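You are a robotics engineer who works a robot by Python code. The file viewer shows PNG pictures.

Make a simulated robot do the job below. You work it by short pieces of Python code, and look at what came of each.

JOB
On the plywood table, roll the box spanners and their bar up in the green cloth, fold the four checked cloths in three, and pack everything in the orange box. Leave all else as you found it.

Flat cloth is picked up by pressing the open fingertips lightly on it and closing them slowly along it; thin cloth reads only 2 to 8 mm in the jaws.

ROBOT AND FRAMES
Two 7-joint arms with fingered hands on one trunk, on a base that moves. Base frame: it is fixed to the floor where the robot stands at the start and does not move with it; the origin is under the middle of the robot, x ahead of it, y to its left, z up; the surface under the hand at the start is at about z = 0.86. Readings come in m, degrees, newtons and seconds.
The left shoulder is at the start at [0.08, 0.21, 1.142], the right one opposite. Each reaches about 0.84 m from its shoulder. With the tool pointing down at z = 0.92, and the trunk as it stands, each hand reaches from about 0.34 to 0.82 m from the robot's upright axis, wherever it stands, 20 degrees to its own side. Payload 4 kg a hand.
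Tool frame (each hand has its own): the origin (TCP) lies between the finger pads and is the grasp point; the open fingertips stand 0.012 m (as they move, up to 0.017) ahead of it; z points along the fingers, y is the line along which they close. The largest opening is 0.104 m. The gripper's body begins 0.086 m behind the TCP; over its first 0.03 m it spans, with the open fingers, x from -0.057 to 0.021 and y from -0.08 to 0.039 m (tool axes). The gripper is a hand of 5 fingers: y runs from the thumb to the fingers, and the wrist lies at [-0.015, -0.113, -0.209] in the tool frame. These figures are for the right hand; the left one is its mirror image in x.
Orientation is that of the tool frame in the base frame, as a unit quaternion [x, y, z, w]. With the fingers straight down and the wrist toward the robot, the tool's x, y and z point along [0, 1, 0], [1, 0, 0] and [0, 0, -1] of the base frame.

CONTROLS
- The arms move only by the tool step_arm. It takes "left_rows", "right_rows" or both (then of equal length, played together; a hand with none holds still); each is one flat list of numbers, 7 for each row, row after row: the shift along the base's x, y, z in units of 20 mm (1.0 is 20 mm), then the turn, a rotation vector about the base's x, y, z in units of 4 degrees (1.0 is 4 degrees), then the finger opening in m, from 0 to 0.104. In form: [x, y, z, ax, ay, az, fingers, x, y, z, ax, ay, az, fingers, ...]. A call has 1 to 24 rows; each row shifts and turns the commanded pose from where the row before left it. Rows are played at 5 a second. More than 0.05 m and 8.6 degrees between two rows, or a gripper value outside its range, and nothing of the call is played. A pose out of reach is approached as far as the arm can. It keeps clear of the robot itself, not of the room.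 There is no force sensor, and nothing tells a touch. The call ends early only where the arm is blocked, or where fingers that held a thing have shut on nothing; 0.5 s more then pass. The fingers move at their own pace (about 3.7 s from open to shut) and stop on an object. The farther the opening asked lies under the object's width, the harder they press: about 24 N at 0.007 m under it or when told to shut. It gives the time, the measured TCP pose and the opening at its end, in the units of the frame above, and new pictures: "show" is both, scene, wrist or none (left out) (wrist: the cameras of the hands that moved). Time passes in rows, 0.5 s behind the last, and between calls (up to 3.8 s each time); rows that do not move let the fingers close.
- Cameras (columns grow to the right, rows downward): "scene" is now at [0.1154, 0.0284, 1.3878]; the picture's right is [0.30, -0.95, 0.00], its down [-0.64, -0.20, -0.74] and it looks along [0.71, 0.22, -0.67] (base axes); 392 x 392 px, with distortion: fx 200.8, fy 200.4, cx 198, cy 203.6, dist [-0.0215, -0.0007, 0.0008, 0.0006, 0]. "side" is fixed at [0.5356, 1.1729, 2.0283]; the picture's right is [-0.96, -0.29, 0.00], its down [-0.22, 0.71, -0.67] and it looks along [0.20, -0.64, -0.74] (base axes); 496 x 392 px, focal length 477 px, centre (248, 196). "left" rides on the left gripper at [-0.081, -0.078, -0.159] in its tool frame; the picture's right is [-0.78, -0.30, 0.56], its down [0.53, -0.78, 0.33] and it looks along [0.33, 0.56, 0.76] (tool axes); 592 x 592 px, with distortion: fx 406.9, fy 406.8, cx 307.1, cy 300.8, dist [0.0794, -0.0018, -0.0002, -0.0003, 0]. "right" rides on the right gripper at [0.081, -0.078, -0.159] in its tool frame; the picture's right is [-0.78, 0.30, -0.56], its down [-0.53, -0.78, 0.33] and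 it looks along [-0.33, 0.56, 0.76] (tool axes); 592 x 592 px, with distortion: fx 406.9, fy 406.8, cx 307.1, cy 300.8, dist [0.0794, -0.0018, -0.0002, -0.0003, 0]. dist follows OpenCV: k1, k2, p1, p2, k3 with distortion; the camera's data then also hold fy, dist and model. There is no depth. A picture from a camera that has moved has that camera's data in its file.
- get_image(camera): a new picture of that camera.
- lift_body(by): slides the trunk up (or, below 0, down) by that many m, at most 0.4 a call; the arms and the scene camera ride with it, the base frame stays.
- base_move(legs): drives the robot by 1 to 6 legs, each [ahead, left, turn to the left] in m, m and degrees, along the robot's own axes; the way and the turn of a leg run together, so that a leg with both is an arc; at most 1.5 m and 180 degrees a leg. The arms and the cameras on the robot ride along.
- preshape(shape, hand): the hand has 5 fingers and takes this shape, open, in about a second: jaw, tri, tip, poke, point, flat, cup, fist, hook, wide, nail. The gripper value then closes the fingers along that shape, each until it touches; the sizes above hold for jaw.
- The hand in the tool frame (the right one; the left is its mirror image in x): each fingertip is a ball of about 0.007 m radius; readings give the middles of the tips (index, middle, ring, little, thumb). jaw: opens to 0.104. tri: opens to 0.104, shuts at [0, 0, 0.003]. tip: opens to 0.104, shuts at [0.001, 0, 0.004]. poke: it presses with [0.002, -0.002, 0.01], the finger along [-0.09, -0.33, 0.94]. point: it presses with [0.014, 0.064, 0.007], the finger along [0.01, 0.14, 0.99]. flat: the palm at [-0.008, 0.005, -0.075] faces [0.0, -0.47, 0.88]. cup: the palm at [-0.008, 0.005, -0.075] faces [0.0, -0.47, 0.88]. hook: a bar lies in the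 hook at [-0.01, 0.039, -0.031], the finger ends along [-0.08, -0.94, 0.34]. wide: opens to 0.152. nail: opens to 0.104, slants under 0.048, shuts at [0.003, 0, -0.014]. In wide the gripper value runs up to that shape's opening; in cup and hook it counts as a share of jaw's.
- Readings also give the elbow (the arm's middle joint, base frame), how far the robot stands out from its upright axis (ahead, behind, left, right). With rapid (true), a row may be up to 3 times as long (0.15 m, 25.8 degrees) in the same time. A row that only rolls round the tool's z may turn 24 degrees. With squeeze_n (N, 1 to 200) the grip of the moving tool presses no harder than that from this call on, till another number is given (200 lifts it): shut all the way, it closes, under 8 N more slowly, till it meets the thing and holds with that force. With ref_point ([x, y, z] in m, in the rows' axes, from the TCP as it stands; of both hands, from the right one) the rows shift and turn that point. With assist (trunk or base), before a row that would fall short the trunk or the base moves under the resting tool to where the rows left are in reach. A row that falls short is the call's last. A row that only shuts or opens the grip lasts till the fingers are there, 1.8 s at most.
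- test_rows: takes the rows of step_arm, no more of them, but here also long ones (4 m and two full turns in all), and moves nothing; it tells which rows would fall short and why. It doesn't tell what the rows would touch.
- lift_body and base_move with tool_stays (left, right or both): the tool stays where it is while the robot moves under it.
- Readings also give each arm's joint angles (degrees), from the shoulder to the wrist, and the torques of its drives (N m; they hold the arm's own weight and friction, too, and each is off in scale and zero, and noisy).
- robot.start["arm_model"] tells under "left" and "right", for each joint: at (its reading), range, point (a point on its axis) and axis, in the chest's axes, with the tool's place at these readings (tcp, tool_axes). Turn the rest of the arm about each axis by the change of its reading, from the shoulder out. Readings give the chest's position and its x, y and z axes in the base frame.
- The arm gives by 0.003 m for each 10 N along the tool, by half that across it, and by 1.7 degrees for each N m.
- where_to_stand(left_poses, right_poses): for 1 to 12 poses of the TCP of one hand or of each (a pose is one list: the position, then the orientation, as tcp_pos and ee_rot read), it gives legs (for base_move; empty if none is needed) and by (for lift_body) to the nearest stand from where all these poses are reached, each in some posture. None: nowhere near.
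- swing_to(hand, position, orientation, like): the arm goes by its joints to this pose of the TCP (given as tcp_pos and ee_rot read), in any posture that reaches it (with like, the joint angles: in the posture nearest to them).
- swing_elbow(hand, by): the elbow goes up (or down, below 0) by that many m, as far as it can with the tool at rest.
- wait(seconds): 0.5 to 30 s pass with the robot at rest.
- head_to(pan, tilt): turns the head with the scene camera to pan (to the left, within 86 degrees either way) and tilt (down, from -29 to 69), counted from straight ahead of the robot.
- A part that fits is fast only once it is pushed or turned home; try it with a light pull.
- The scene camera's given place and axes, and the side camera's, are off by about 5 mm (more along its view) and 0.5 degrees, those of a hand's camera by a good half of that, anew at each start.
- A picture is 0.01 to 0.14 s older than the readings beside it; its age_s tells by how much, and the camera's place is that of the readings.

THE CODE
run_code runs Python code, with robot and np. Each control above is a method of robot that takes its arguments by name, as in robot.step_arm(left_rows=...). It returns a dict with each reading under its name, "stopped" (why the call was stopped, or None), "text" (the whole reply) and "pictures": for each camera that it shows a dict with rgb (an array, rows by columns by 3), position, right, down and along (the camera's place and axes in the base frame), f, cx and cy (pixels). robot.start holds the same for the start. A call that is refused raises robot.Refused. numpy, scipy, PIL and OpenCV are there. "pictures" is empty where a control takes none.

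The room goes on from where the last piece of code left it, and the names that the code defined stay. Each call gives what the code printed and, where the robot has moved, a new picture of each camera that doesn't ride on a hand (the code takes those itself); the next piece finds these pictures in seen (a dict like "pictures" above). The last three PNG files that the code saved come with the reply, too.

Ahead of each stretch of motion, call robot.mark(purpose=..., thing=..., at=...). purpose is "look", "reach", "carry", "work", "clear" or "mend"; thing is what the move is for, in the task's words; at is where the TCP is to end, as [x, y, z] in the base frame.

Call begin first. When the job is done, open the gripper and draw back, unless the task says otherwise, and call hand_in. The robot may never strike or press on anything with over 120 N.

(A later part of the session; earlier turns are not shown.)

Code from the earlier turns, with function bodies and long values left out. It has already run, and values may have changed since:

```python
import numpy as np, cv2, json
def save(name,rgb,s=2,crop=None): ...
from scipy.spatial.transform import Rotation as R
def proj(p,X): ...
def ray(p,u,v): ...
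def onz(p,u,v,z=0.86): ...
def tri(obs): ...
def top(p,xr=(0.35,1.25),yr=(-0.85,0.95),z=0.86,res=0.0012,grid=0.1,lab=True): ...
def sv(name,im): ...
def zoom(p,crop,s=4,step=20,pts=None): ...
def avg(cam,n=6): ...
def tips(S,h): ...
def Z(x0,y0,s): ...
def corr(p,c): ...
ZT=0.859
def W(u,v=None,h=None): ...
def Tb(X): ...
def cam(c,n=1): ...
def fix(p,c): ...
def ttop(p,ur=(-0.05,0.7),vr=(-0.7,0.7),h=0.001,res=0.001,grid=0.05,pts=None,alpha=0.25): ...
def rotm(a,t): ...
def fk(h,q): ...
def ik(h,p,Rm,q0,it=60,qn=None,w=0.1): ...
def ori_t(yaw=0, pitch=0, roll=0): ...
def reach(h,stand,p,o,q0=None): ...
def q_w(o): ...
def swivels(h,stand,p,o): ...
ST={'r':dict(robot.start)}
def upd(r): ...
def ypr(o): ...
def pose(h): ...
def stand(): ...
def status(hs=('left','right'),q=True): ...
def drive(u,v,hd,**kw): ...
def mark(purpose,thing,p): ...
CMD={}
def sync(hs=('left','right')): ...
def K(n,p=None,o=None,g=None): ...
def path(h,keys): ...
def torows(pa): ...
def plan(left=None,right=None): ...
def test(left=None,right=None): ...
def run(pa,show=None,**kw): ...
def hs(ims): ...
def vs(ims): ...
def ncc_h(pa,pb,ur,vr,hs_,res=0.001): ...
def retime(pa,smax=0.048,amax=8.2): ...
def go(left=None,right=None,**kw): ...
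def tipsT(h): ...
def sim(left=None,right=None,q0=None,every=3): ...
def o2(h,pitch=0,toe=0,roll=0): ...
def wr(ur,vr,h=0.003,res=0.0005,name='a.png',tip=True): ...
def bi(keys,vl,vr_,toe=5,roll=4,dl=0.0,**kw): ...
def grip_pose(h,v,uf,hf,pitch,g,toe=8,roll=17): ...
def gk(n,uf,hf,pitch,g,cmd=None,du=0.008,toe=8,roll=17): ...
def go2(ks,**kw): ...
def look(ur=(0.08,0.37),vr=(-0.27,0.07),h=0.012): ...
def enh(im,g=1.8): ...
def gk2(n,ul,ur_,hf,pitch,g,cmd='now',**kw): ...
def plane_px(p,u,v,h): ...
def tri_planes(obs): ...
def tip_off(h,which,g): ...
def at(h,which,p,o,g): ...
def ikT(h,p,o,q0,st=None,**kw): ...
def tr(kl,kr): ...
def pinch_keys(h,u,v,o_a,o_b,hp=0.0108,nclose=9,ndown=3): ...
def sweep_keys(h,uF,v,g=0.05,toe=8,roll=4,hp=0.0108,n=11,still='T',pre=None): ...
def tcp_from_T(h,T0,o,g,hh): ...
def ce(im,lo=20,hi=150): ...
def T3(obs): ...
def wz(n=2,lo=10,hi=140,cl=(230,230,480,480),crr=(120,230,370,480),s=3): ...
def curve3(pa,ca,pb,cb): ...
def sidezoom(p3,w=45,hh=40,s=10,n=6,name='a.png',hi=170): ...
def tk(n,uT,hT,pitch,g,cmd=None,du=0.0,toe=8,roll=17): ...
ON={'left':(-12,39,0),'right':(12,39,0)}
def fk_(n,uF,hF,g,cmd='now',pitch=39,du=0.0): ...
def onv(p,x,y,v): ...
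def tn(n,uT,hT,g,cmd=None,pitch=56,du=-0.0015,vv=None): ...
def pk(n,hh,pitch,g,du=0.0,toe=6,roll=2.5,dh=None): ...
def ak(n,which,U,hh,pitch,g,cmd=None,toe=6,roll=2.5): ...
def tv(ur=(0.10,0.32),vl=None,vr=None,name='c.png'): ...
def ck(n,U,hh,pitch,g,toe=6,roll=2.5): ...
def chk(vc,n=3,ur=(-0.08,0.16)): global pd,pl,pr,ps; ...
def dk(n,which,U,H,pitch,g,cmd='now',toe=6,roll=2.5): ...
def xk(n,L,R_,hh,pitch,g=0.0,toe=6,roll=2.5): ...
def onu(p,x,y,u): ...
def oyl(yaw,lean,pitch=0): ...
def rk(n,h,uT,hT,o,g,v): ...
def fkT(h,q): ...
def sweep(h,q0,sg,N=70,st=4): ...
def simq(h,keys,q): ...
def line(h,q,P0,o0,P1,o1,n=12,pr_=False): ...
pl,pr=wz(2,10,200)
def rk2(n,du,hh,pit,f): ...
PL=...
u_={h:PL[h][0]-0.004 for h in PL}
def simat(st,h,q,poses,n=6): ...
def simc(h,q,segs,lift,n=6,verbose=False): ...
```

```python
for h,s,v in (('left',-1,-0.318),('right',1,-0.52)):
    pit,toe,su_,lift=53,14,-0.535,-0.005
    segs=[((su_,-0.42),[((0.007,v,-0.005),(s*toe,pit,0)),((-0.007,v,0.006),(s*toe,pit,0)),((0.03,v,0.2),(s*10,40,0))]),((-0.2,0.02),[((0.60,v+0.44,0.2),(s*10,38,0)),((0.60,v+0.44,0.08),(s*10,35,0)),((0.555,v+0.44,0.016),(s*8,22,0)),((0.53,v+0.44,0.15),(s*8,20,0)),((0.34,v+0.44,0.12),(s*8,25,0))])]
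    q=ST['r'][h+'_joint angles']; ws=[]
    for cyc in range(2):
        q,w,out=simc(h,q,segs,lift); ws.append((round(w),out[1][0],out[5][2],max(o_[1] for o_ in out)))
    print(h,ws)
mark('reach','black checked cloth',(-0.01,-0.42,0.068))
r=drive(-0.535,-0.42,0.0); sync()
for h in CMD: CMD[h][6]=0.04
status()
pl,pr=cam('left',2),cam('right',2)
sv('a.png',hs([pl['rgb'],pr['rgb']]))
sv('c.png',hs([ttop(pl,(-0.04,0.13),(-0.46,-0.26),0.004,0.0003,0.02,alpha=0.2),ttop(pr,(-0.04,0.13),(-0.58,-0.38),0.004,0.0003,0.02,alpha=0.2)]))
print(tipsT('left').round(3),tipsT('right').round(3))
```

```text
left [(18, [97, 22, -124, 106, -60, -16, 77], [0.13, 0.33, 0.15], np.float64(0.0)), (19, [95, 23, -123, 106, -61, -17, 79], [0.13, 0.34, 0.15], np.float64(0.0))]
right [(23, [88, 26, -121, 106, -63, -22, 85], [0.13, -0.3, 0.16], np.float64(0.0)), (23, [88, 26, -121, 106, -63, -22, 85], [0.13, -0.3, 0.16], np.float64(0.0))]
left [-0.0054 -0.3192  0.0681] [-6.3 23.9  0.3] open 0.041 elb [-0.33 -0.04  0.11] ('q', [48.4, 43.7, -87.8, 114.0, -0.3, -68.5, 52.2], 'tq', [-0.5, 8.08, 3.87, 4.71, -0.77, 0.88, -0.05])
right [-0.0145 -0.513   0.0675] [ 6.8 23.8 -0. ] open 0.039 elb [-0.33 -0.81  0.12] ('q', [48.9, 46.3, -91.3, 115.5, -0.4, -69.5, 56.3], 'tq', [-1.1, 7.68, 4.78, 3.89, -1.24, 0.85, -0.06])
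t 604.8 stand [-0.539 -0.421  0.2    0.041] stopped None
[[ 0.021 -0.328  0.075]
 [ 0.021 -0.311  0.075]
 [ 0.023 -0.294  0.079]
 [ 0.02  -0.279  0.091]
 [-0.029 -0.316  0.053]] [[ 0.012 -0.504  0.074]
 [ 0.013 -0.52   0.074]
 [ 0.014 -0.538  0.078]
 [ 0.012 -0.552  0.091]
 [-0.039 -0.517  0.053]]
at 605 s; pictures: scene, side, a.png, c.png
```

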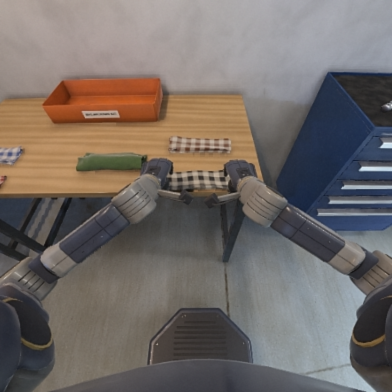

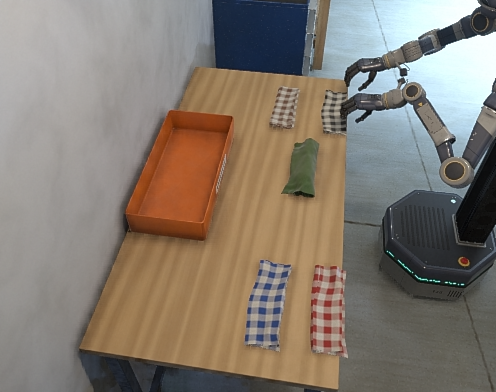

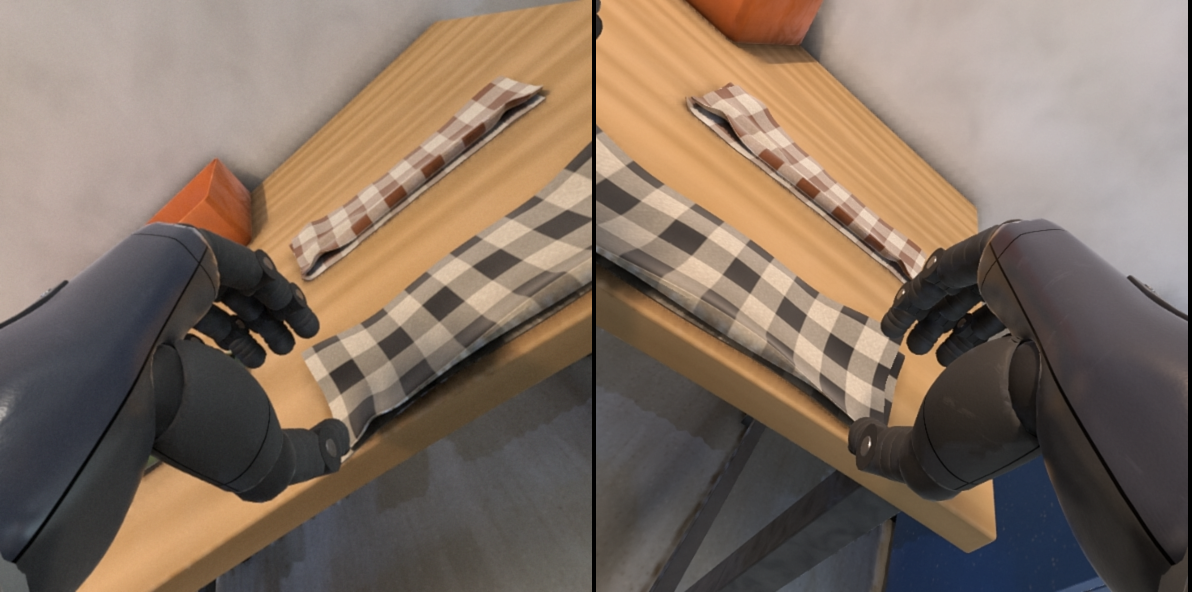

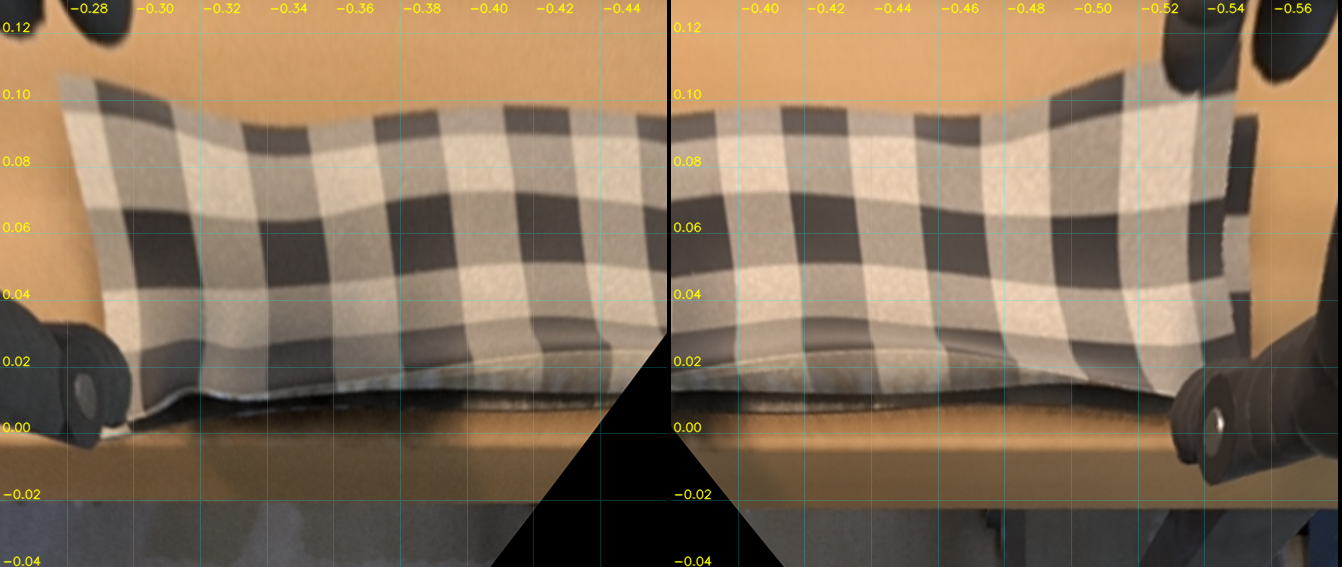

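```python
VN={'left':-0.316,'right':-0.514}; ON={'left':(-14,53,0),'right':(14,53,0)}
def rf(n,uF,hF,g,cmd=None,pitch=53,toe=14):
    out={}
    for h in VN:
        s=-1 if h=='left' else 1; o=(s*toe,pitch,0)
        p=at(h,'F',(uF[h] if isinstance(uF,dict) else uF,VN[h],hF[h] if isinstance(hF,dict) else hF),o,g)
        out[h]=K(n,p,o,g if cmd=='now' else ((g,) if cmd is None else cmd))
    return out
mark('reach','black checked cloth',(0.01,-0.415,-0.015))
r=upd(robot.lift_body(by=-0.045)); sync()
for h in CMD: CMD[h][6]=0.04
status()
ks=[rf(6,0.031,0.026,0.066),rf(3,0.034,0.0135,0.066)]
print(tr([k['left'] for k in ks],[k['right'] for k in ks]))
go2(ks)
print(tipsT('left').round(4),tipsT('right').round(4))
pl,pr=wz(2,10,200,cl=(200,220,450,500),crr=(140,220,390,500))
```

```text
left [-0.0058 -0.3195  0.0238] [-6.3 23.9  0.3] open 0.041 elb [-0.33 -0.04  0.06] ('q', [48.4, 43.7, -87.9, 114.1, -0.4, -68.5, 52.2], 'tq', [0.46, 7.05, 3.44, 4.65, -0.96, 0.9, 0.0])
right [-0.0145 -0.5129  0.0235] [ 6.9 23.8 -0.1] open 0.039 elb [-0.33 -0.81  0.07] ('q', [48.9, 46.3, -91.3, 115.6, -0.4, -69.5, 56.2], 'tq', [0.06, 6.78, 4.34, 3.95, -1.46, 0.84, -0.07])
t 605.9 stand [-0.539 -0.421  0.2   -0.004] stopped None
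(9, 'every row is in reach')
left at [ 0.0083 -0.3093 -0.017 ] [-13.9  52.8   0.2] err mm [ 0.6  0.2 -0.8] deg 0.3 open 0.0643 q [97, 19, -121, 101, -72, -12, 88] elb [-0.49 -0.1  -0.  ]
right at [ 0.0075 -0.5202 -0.0174] [13.5 52.7  0.6] err mm [-0.2  0.3 -1.2] deg 0.4 open 0.0645 q [89, 23, -120, 101, -73, -18, 93] elb [-0.47 -0.76  0.01]
[[ 0.0331 -0.322   0.0126]
 [ 0.0372 -0.3044  0.0125]
 [ 0.0379 -0.2875  0.0147]
 [ 0.0341 -0.2716  0.0231]
 [-0.0135 -0.3037 -0.0513]] [[ 0.0322 -0.5085  0.0111]
 [ 0.037  -0.5239  0.0126]
 [ 0.0379 -0.5418  0.0143]
 [ 0.0335 -0.5575  0.0229]
 [-0.0136 -0.5257 -0.0508]]
at 608 s; pictures: scene, side, a.png, b.png
```

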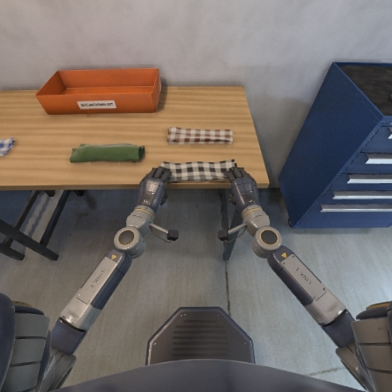

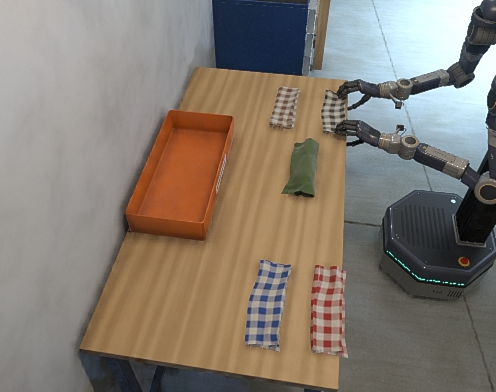

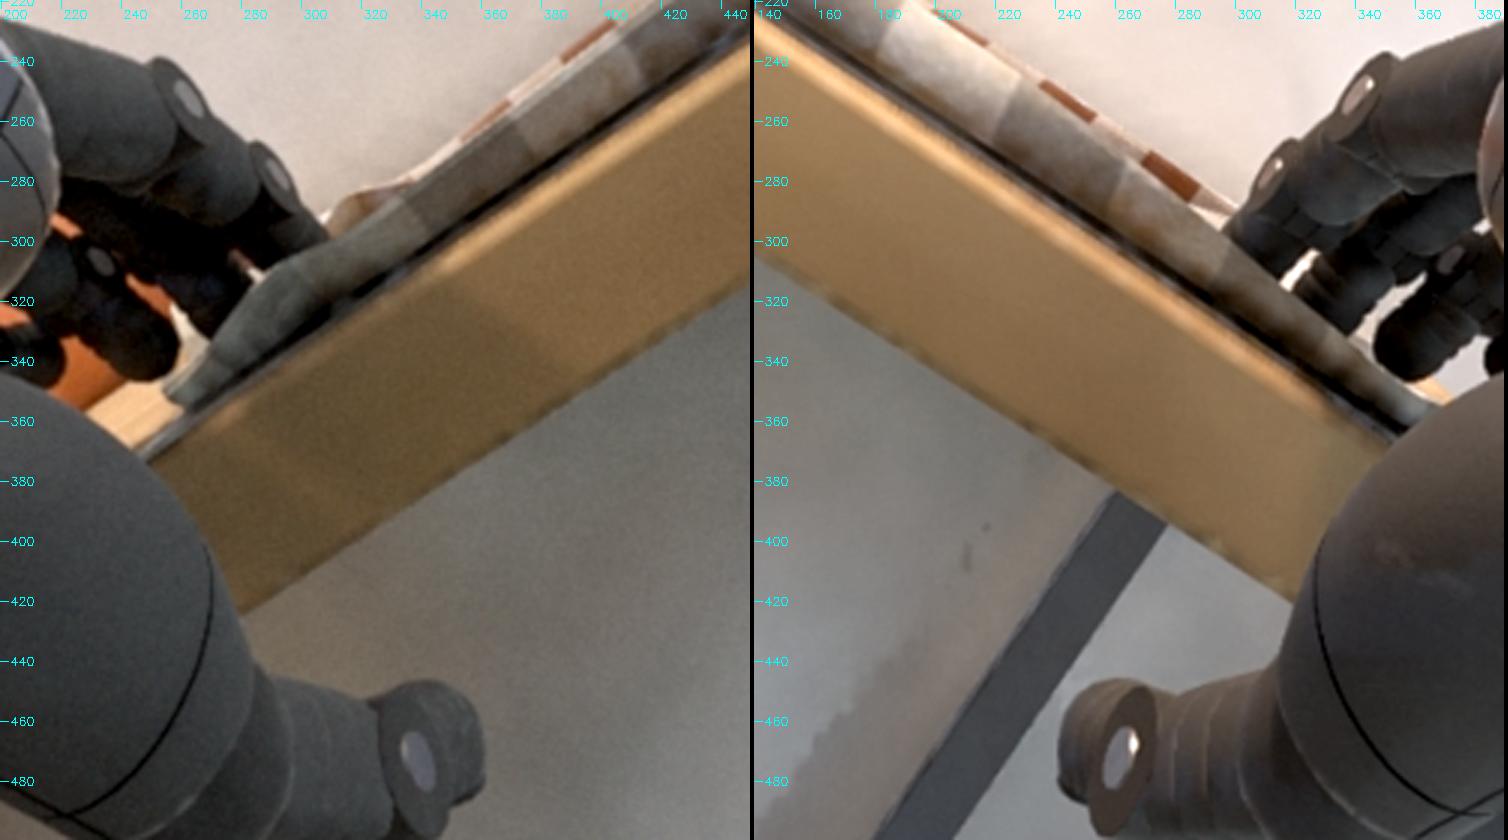

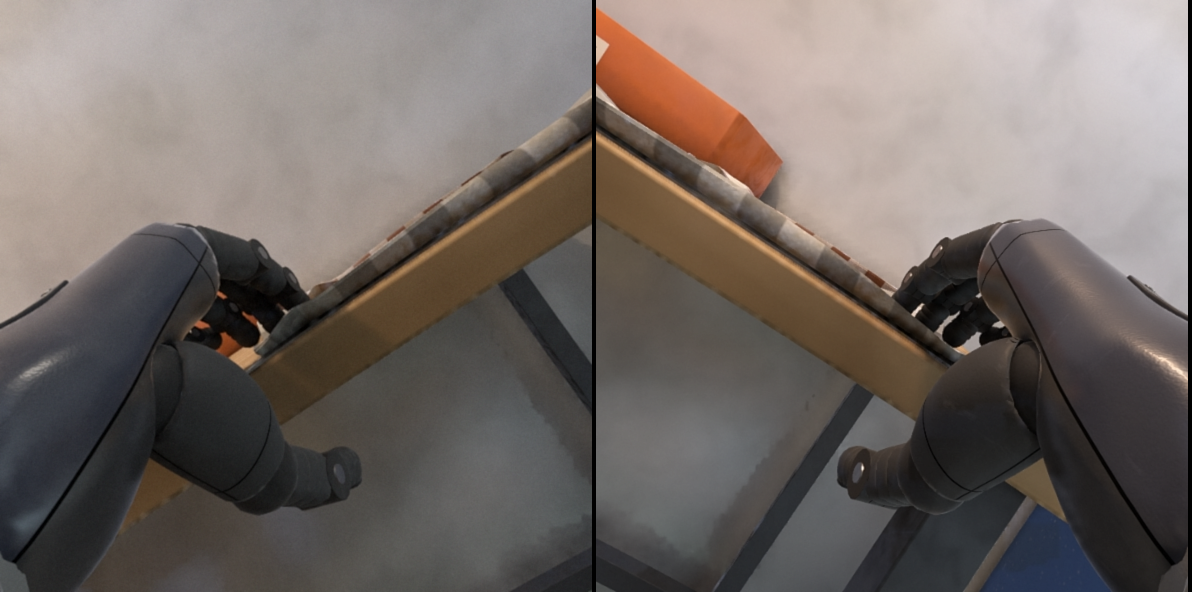

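```python
mark('work','black checked cloth',(-0.016,-0.415,-0.02))
go2([rf(1,0.034,0.0108,0.066),rf(4,0.010,0.0108,0.066)])
print(tipsT('left')[[0,1,4]].round(4),tipsT('right')[[0,1,4]].round(4))
pl,pr=wz(2,10,200,cl=(200,220,450,500),crr=(140,220,390,500))
ps=cam('scene',3); sv('c.png',ttop(ps,(-0.06,0.13),(-0.6,-0.24),0.004,0.0004,0.02,alpha=0.2))
```

```text
left at [-0.0161 -0.3089 -0.0192] [-13.9  52.9   0.2] err mm [ 0.2  0.6 -0.3] deg 0.3 open 0.065 q [94, 28, -128, 104, -78, -22, 101] elb [-0.48 -0.06  0.02]
right at [-0.0171 -0.5207 -0.0196] [13.5 52.8  0.5] err mm [-0.8 -0.1 -0.7] deg 0.4 open 0.067 q [88, 31, -127, 104, -76, -28, 102] elb [-0.46 -0.8   0.03]
[[ 0.0087 -0.3216  0.0105]
 [ 0.013  -0.3055  0.0107]
 [-0.0379 -0.3033 -0.0536]] [[ 0.0082 -0.5087  0.0102]
 [ 0.013  -0.525   0.011 ]
 [-0.0392 -0.5253 -0.054 ]]
at 610 s; pictures: scene, side, a.png, b.png, c.png
```

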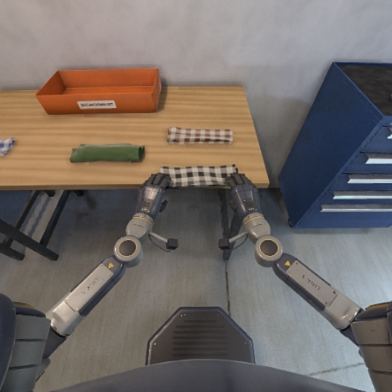

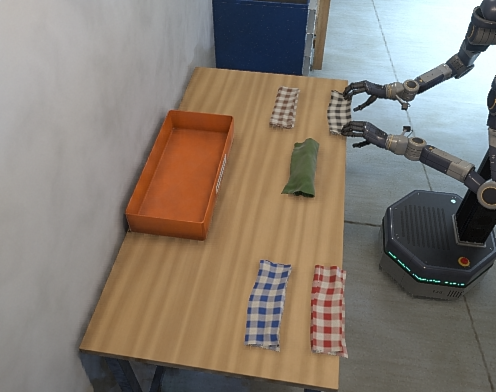

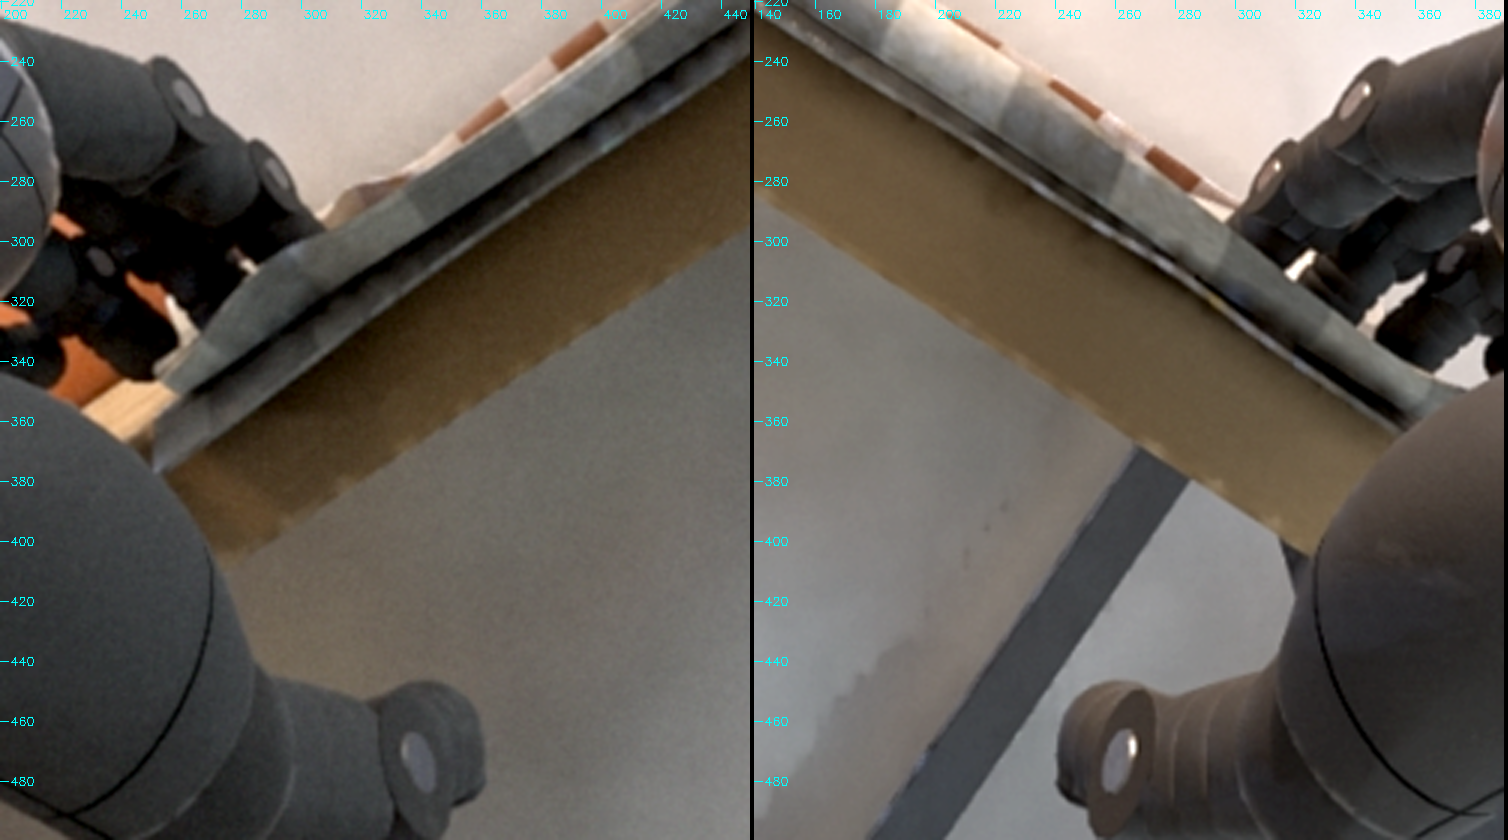

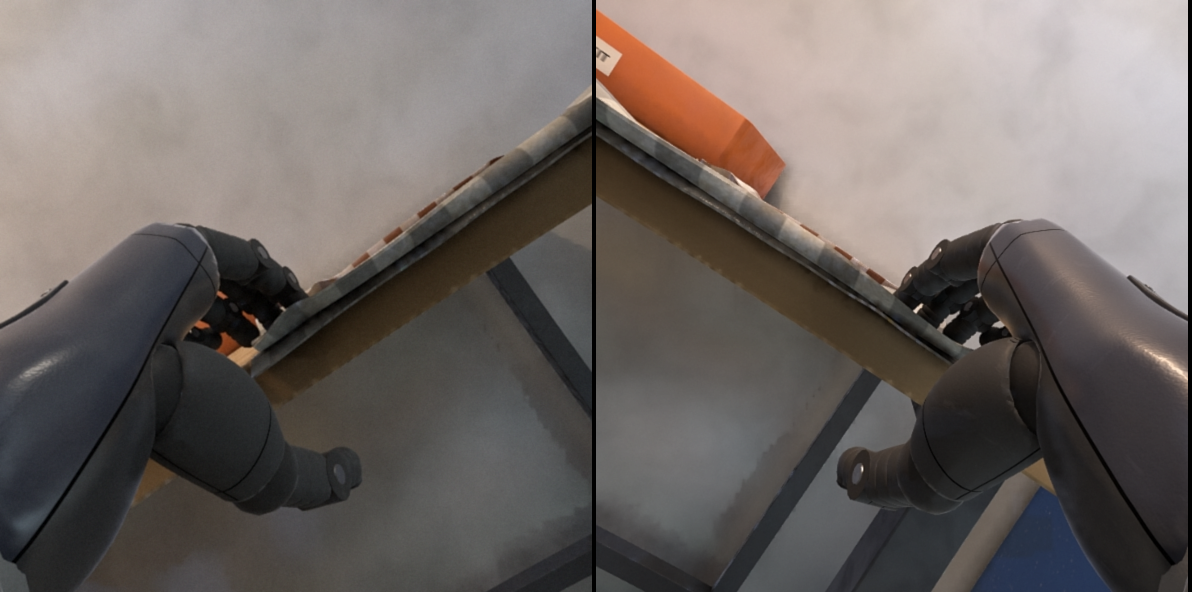

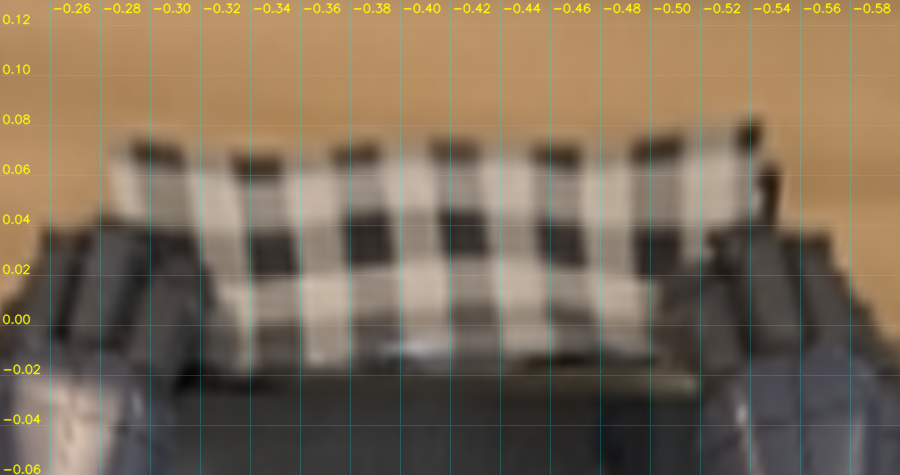

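```python
mark('work','black checked cloth',(-0.008,-0.415,0.005))
go2([rf(6,0.004,0.0112,0.034),rf(6,-0.002,0.0118,0.002),rf(2,-0.002,0.0125,0.001,cmd=0.0)],squeeze_n=14)
print(tipsT('left')[[0,1,4]].round(4),tipsT('right')[[0,1,4]].round(4))
pl,pr=wz(2,10,200,cl=(200,260,420,460),crr=(170,260,390,460))
```

```text
left at [-0.0099 -0.3145  0.0091] [-13.8  53.    0.1] err mm [-0.5 -0.3  0.3] deg 0.3 open 0.0 q [86, 31, -122, 107, -64, -26, 90] elb [-0.46 -0.05  0.03]
right at [-0.01   -0.5155  0.01  ] [13.8 53.2  0.1] err mm [-0.6  0.3  1.2] deg 0.2 open 0.0 q [84, 31, -122, 107, -64, -28, 91] elb [-0.45 -0.79  0.03]
[[-0.004  -0.3248  0.0116]
 [ 0.0009 -0.304   0.0115]
 [-0.0124 -0.3151 -0.0005]] [[-0.0039 -0.5109  0.0103]
 [ 0.0008 -0.5242  0.0116]
 [-0.0117 -0.5182  0.0003]]
at 614 s; pictures: scene, side, a.png, b.png
```

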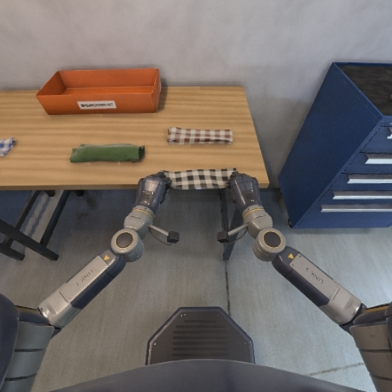

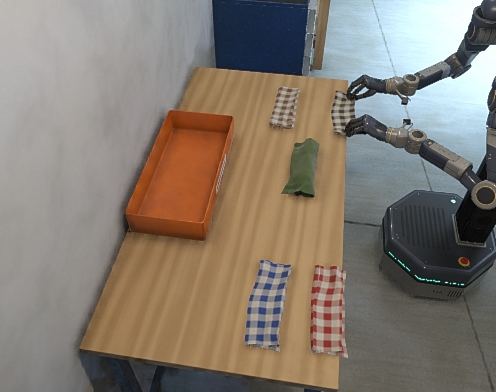

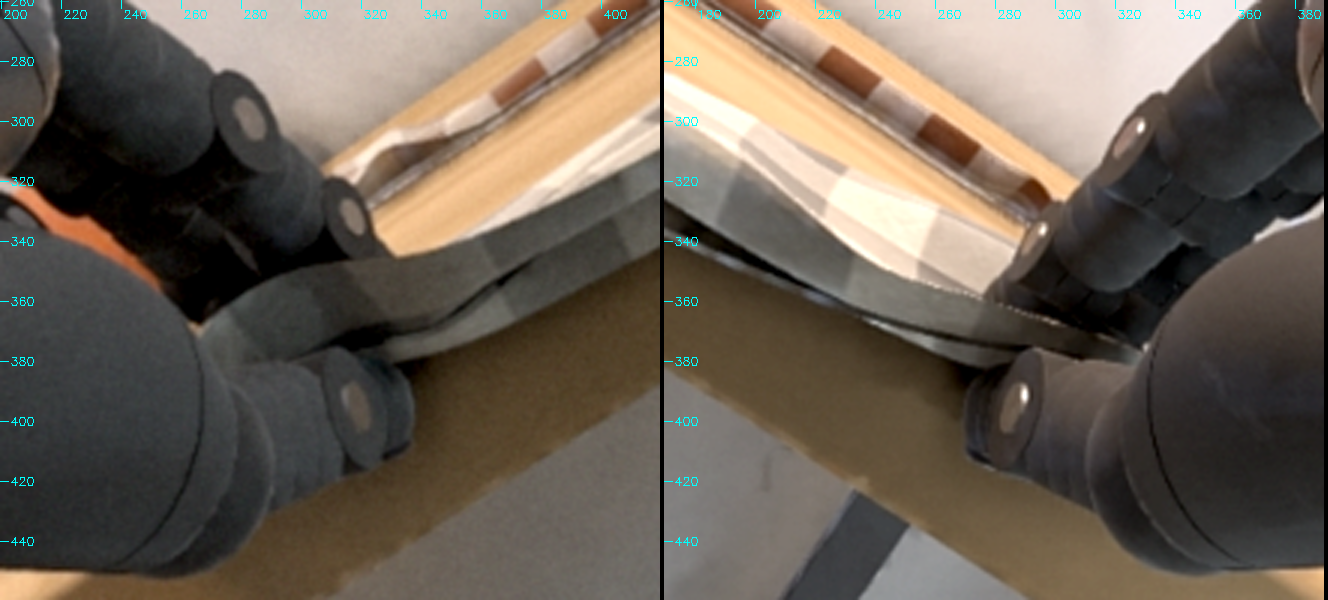

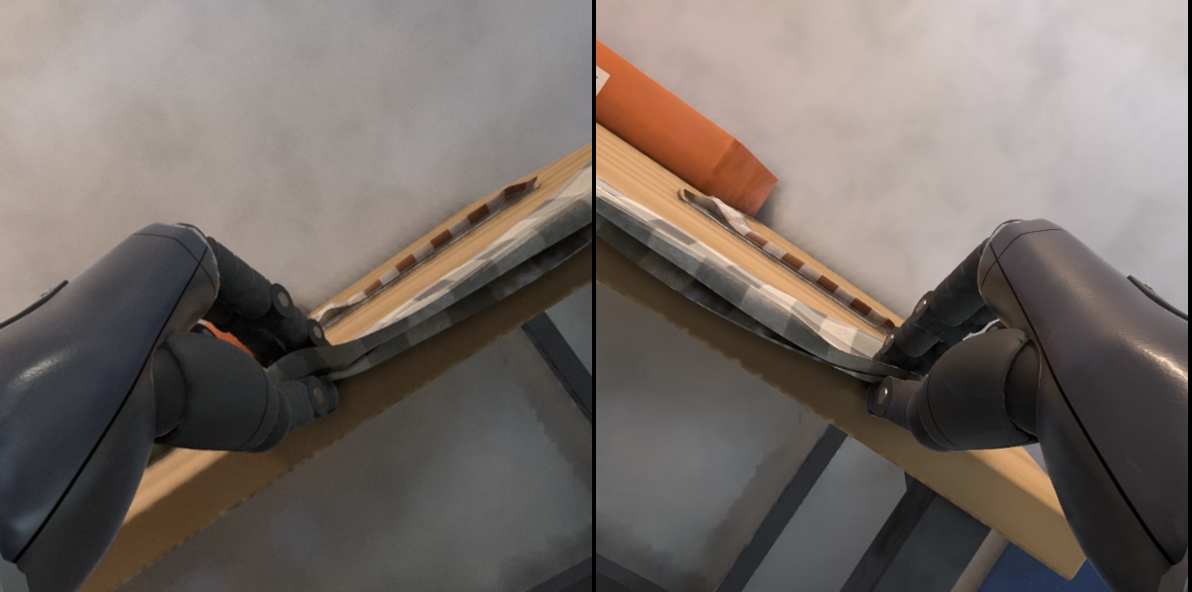

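```python
def hk(n,u,hh,pitch,toe,vc,half,g=0.0):
    return {h:K(n,(u[h] if isinstance(u,dict) else u,vc+s*half,hh[h] if isinstance(hh,dict) else hh),(-s*toe,pitch,0),g) for h,s in (('left',1),('right',-1))}
vc,half=-0.415,0.1008
mark('carry','black checked cloth',(0.11,vc,0.21))
go2([hk(3,-0.004,0.04,53,14,vc,half),hk(3,0.03,0.11,49,13,vc,half),hk(4,0.11,0.21,42,12,vc,half)])
pl,pr=cam('left'),cam('right'); sv('a.png',hs([pl['rgb'],pr['rgb']]))
pd=sidezoom((0.11,vc,0.17),40,35,10,name='b.png',hi=200)
ps=cam('scene',4); sv('c.png',zoom(ps,(130,70,270,190),6,20))
```

```text
left at [ 0.1104 -0.3141  0.2096] [-12.3  42.    0.3] err mm [ 0.4  0.1 -0.4] deg 0.3 open 0.0 q [42, 79, -78, 102, 18, -51, 62] elb [-0.25  0.    0.22]
right at [ 0.11   -0.5154  0.2093] [12.4 42.  -0.2] err mm [-0.   0.4 -0.7] deg 0.3 open 0.0 q [40, 77, -76, 102, 16, -53, 60] elb [-0.24 -0.83  0.21]
at 616 s; pictures: scene, side, a.png, b.png, c.png
```

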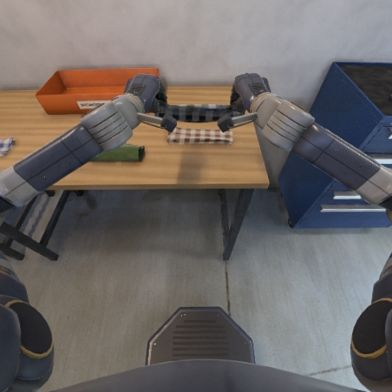

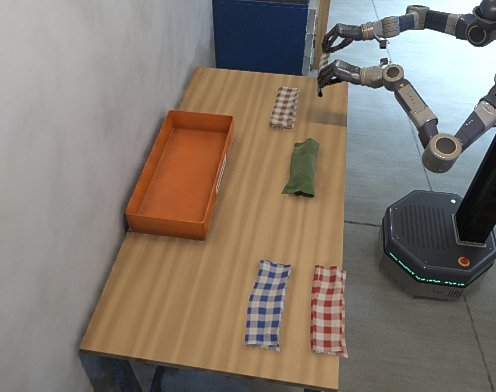

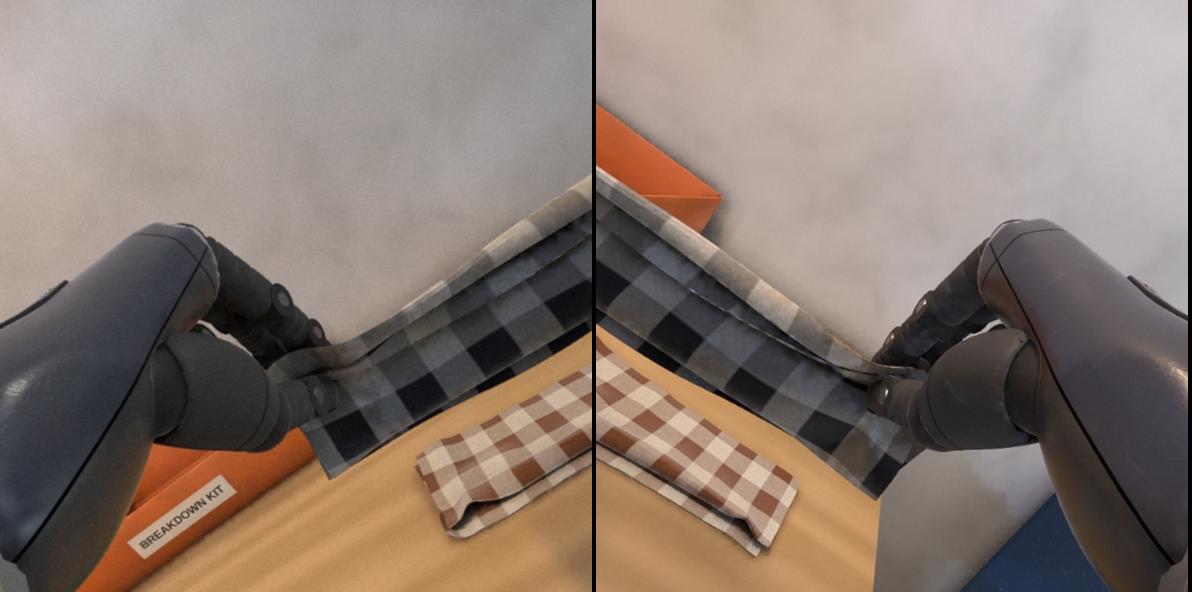

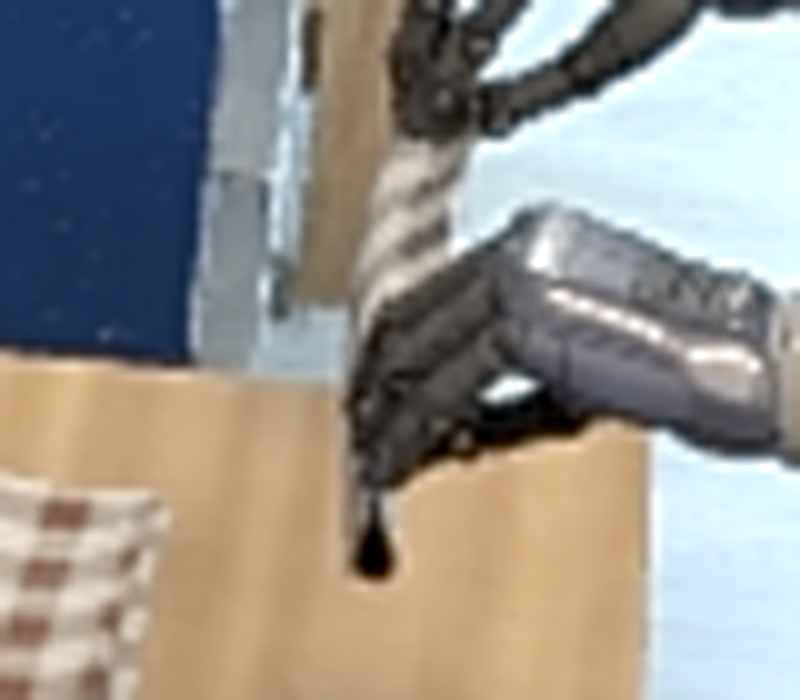

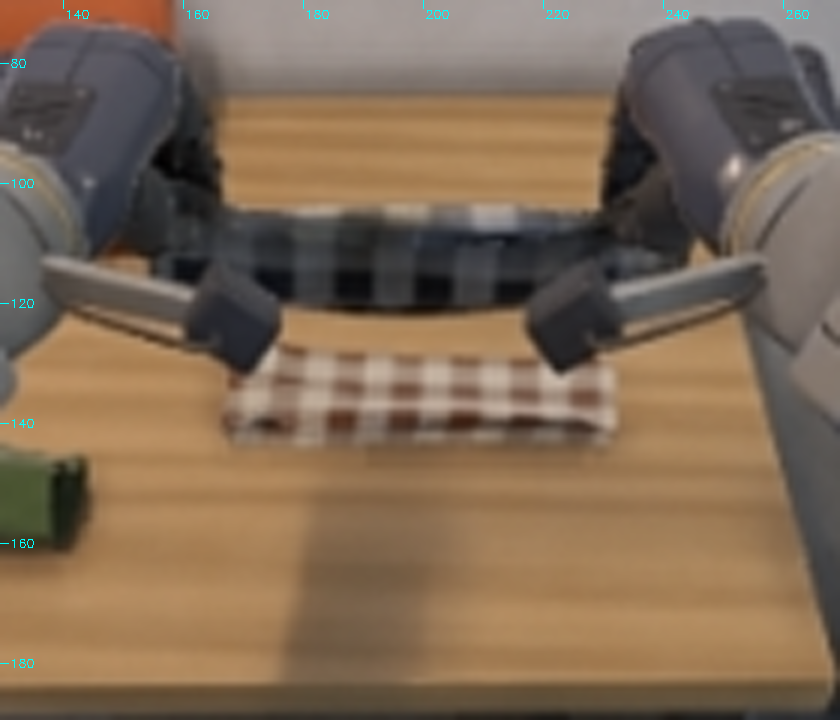

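```python
mark('carry','black checked cloth',(0.44,0.02,0.21))
r=drive(-0.21,0.016,0.0); sync()
for h in CMD: CMD[h][6]=0.0
status()
pl,pr=cam('left'),cam('right'); sv('a.png',hs([pl['rgb'],pr['rgb']]))
ps=cam('scene',4); pd=cam('side',6)
sv('b.png',zoom(ps,(80,40,320,200),5,20)); sv('c.png',zoom(pd,(115,95,255,250),6,20))
```

```text
left [0.4327 0.1149 0.209 ] [-12.3  41.9  -0. ] open 0.0 elb [0.07 0.43 0.22] ('q', [42.1, 78.7, -78.3, 101.5, 17.5, -50.7, 62.3], 'tq', [0.66, 11.9, 5.7, 1.79, -0.98, 0.43, -0.07])
right [ 0.4315 -0.0868  0.2089] [12.  42.1 -0.2] open 0.0 elb [ 0.08 -0.4   0.21] ('q', [40.4, 76.6, -76.5, 101.6, 16.3, -52.8, 60.6], 'tq', [0.49, 11.37, 6.78, 1.85, -1.46, 0.47, -0.15])
t 620.2 stand [-0.212  0.01  -0.1   -0.004] stopped None
at 620 s; pictures: scene, side, a.png, b.png, c.png
```

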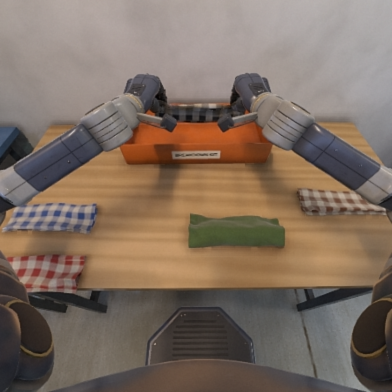

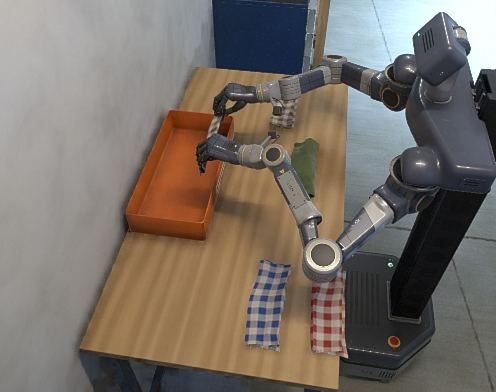

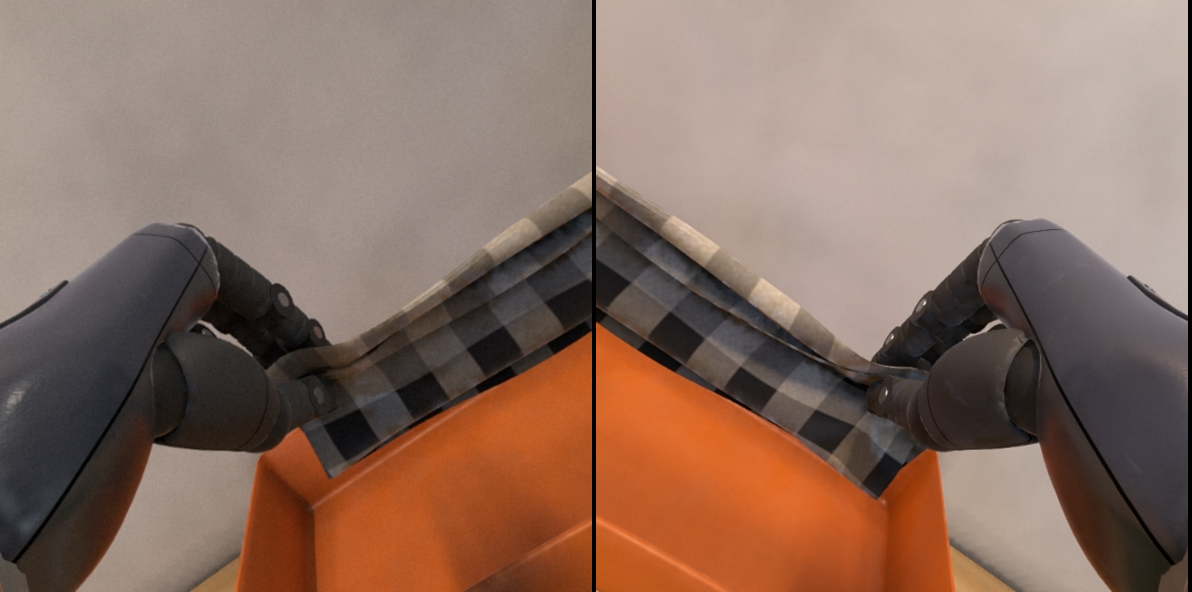

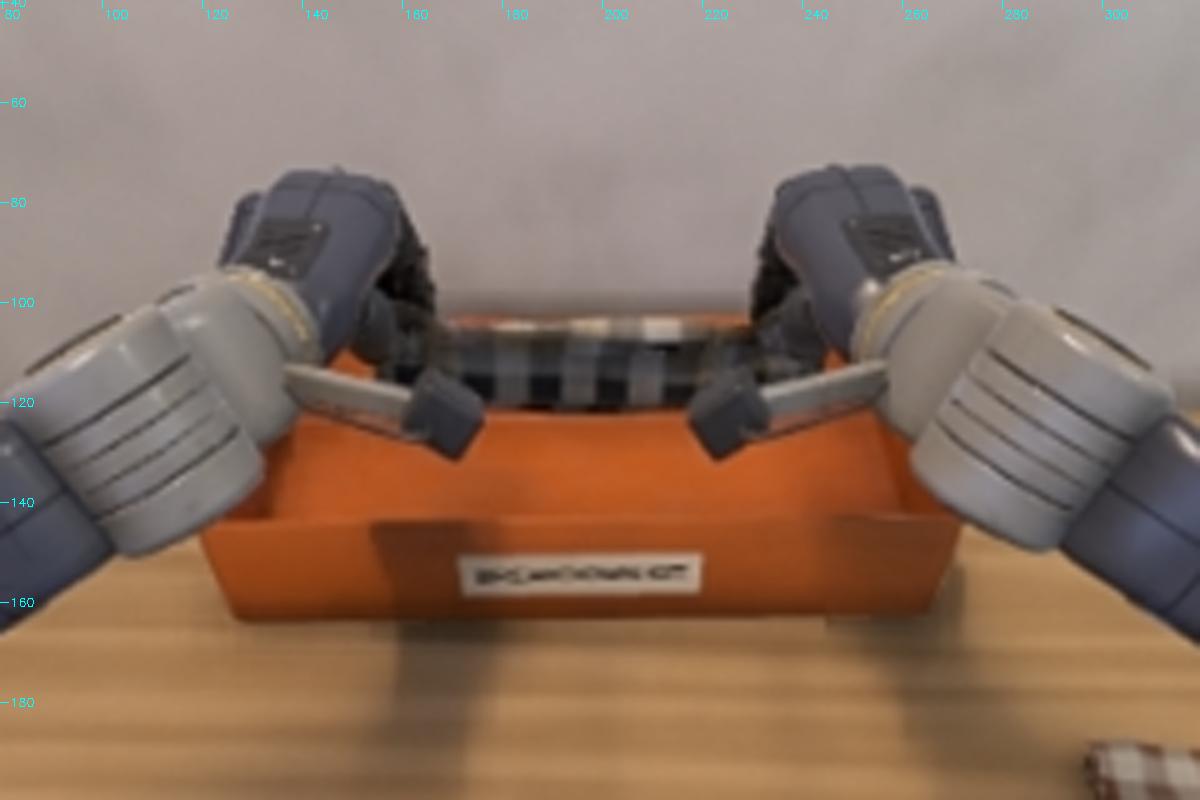

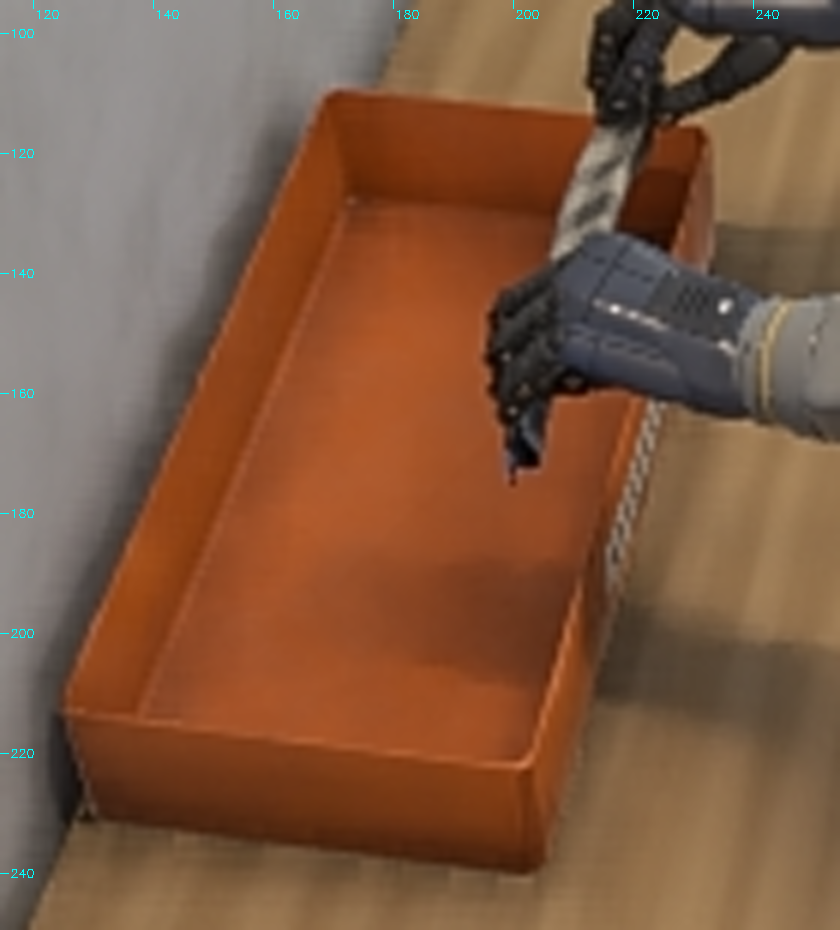

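```python
print('floor FR',T3([(pr,288,501),(pd,172.7,128)]))
for h in (0.0,0.003,0.006): print(h,Tb(onz(pr,288,501,ZT+h)).round(3),Tb(onz(pl,313,508,ZT+h)).round(3),Tb(onz(pl,400,456,ZT+h)).round(3),Tb(onz(pr,200,455,ZT+h)).round(3))
print('rim FL',T3([(pl,259,459),(pd,125,212.5)]),'rim FR',T3([(pr,340,450),(pd,169,109.5)]))
print('near rim',Tb(onz(pl,530,555,ZT+0.09)).round(3),Tb(onz(pr,60,553,ZT+0.09)).round(3),Tb(onz(ps,200,142.8,ZT+0.09)).round(3),Tb(onz(pd,203,222,ZT+0.09)).round(3))
print('strip bottom L',T3([(pl,330,478),(pd,199.5,175)]),T3([(pl,330,478),(pd,204,172)]))
```

```text
floor FR (array([ 0.6434, -0.2228,  0.0083]), array([0.0002, 0.0002]))
0.0 [ 0.655 -0.228  0.   ] [0.655 0.265 0.   ] [0.645 0.148 0.   ] [ 0.637 -0.113  0.   ]
0.003 [ 0.651 -0.226  0.003] [0.651 0.263 0.003] [0.641 0.147 0.003] [ 0.633 -0.113  0.003]
0.006 [ 0.646 -0.224  0.006] [0.647 0.261 0.006] [0.636 0.147 0.006] [ 0.629 -0.112  0.006]
rim FL (array([0.6456, 0.2679, 0.091 ]), array([0.0014, 0.0014])) rim FR (array([ 0.6497, -0.2317,  0.088 ]), array([0.0004, 0.0004]))
near rim [0.413 0.084 0.09 ] [ 0.41  -0.051  0.09 ] [0.412 0.006 0.09 ] [0.412 0.266 0.09 ]
strip bottom L (array([0.4443, 0.1432, 0.1547]), array([0.001, 0.001])) (array([0.431 , 0.1377, 0.1636]), array([0.0013, 0.0013]))
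at 620 s; pictures: none, as the robot has not moved
```

```python
vc=0.018
ks=[hk(3,0.53,0.185,38,12,vc,half),hk(3,0.598,0.115,36,11,vc,half),hk(2,0.604,0.072,34,11,vc,half),hk(3,0.583,0.042,30,10,vc,half),hk(4,0.556,0.0205,25,10,vc,half)]
kl=[k['left'] for k in ks]; kr=[k['right'] for k in ks]
t=tr(kl,kr); print(t); sim(kl,None,every=3)
def boxlook(ur=(0.40,0.67),hh=0.012):
    global pl,pr,ps,pd
    pl,pr=cam('left'),cam('right'); sv('a.png',hs([pl['rgb'],pr['rgb']]))
    ps=cam('scene',4); pd=cam('side',6)
    sv('b.png',hs([ttop(ps,ur,(-0.17,0.2),hh,0.0006,0.05,alpha=0.2),ttop(pd,ur,(-0.17,0.2),hh,0.0006,0.05,alpha=0.2)]))
    sv('c.png',zoom(pd,(115,95,255,250),6,0))
if 'every row' in t[1]:
    mark('carry','black checked cloth',(0.556,vc,0.0205))
    go(kl,kr); boxlook()
```

```text
(15, 'every row is in reach')
left 0 [0.43 0.11 0.21] [ 42  79 -78 100  18 -49  62] e 0.000 elb [0.07 0.43 0.22] wr [0.22 0.18 0.29]
left 3 [0.53 0.12 0.18] [ 32  83 -81  74  28 -36  55] e 0.000 elb [0.11 0.39 0.24] wr [0.32 0.18 0.28]
left 6 [0.6  0.12 0.12] [ 20  80 -83  49  30 -23  51] e 0.000 elb [0.14 0.34 0.22] wr [0.39 0.17 0.22]
left 9 [0.6  0.12 0.06] [ 17  76 -85  43  30 -20  50] e 0.000 elb [0.14 0.32 0.21] wr [0.4  0.17 0.17]
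left 12 [0.58 0.12 0.04] [ 19  74 -86  49  30 -25  51] e 0.000 elb [0.13 0.33 0.2 ] wr [0.38 0.17 0.16]
left 15 [0.56 0.12 0.02] [ 21  74 -88  52  33 -29  50] e 0.000 elb [0.13 0.34 0.2 ] wr [0.37 0.17 0.16]
left at [0.556  0.1187 0.0233] [-10.2  25.2   0.2] err mm [-0.  -0.1  2.8] deg 0.3 open 0.0 q [22, 73, -86, 54, 31, -31, 50] elb [0.13 0.35 0.19]
right at [ 0.556  -0.0822  0.0229] [10.1 25.1  0.1] err mm [-0.   0.6  2.4] deg 0.2 open 0.0 q [20, 72, -82, 54, 29, -32, 48] elb [ 0.13 -0.31  0.18]
at 624 s; pictures: scene, side, a.png, b.png, c.png
```

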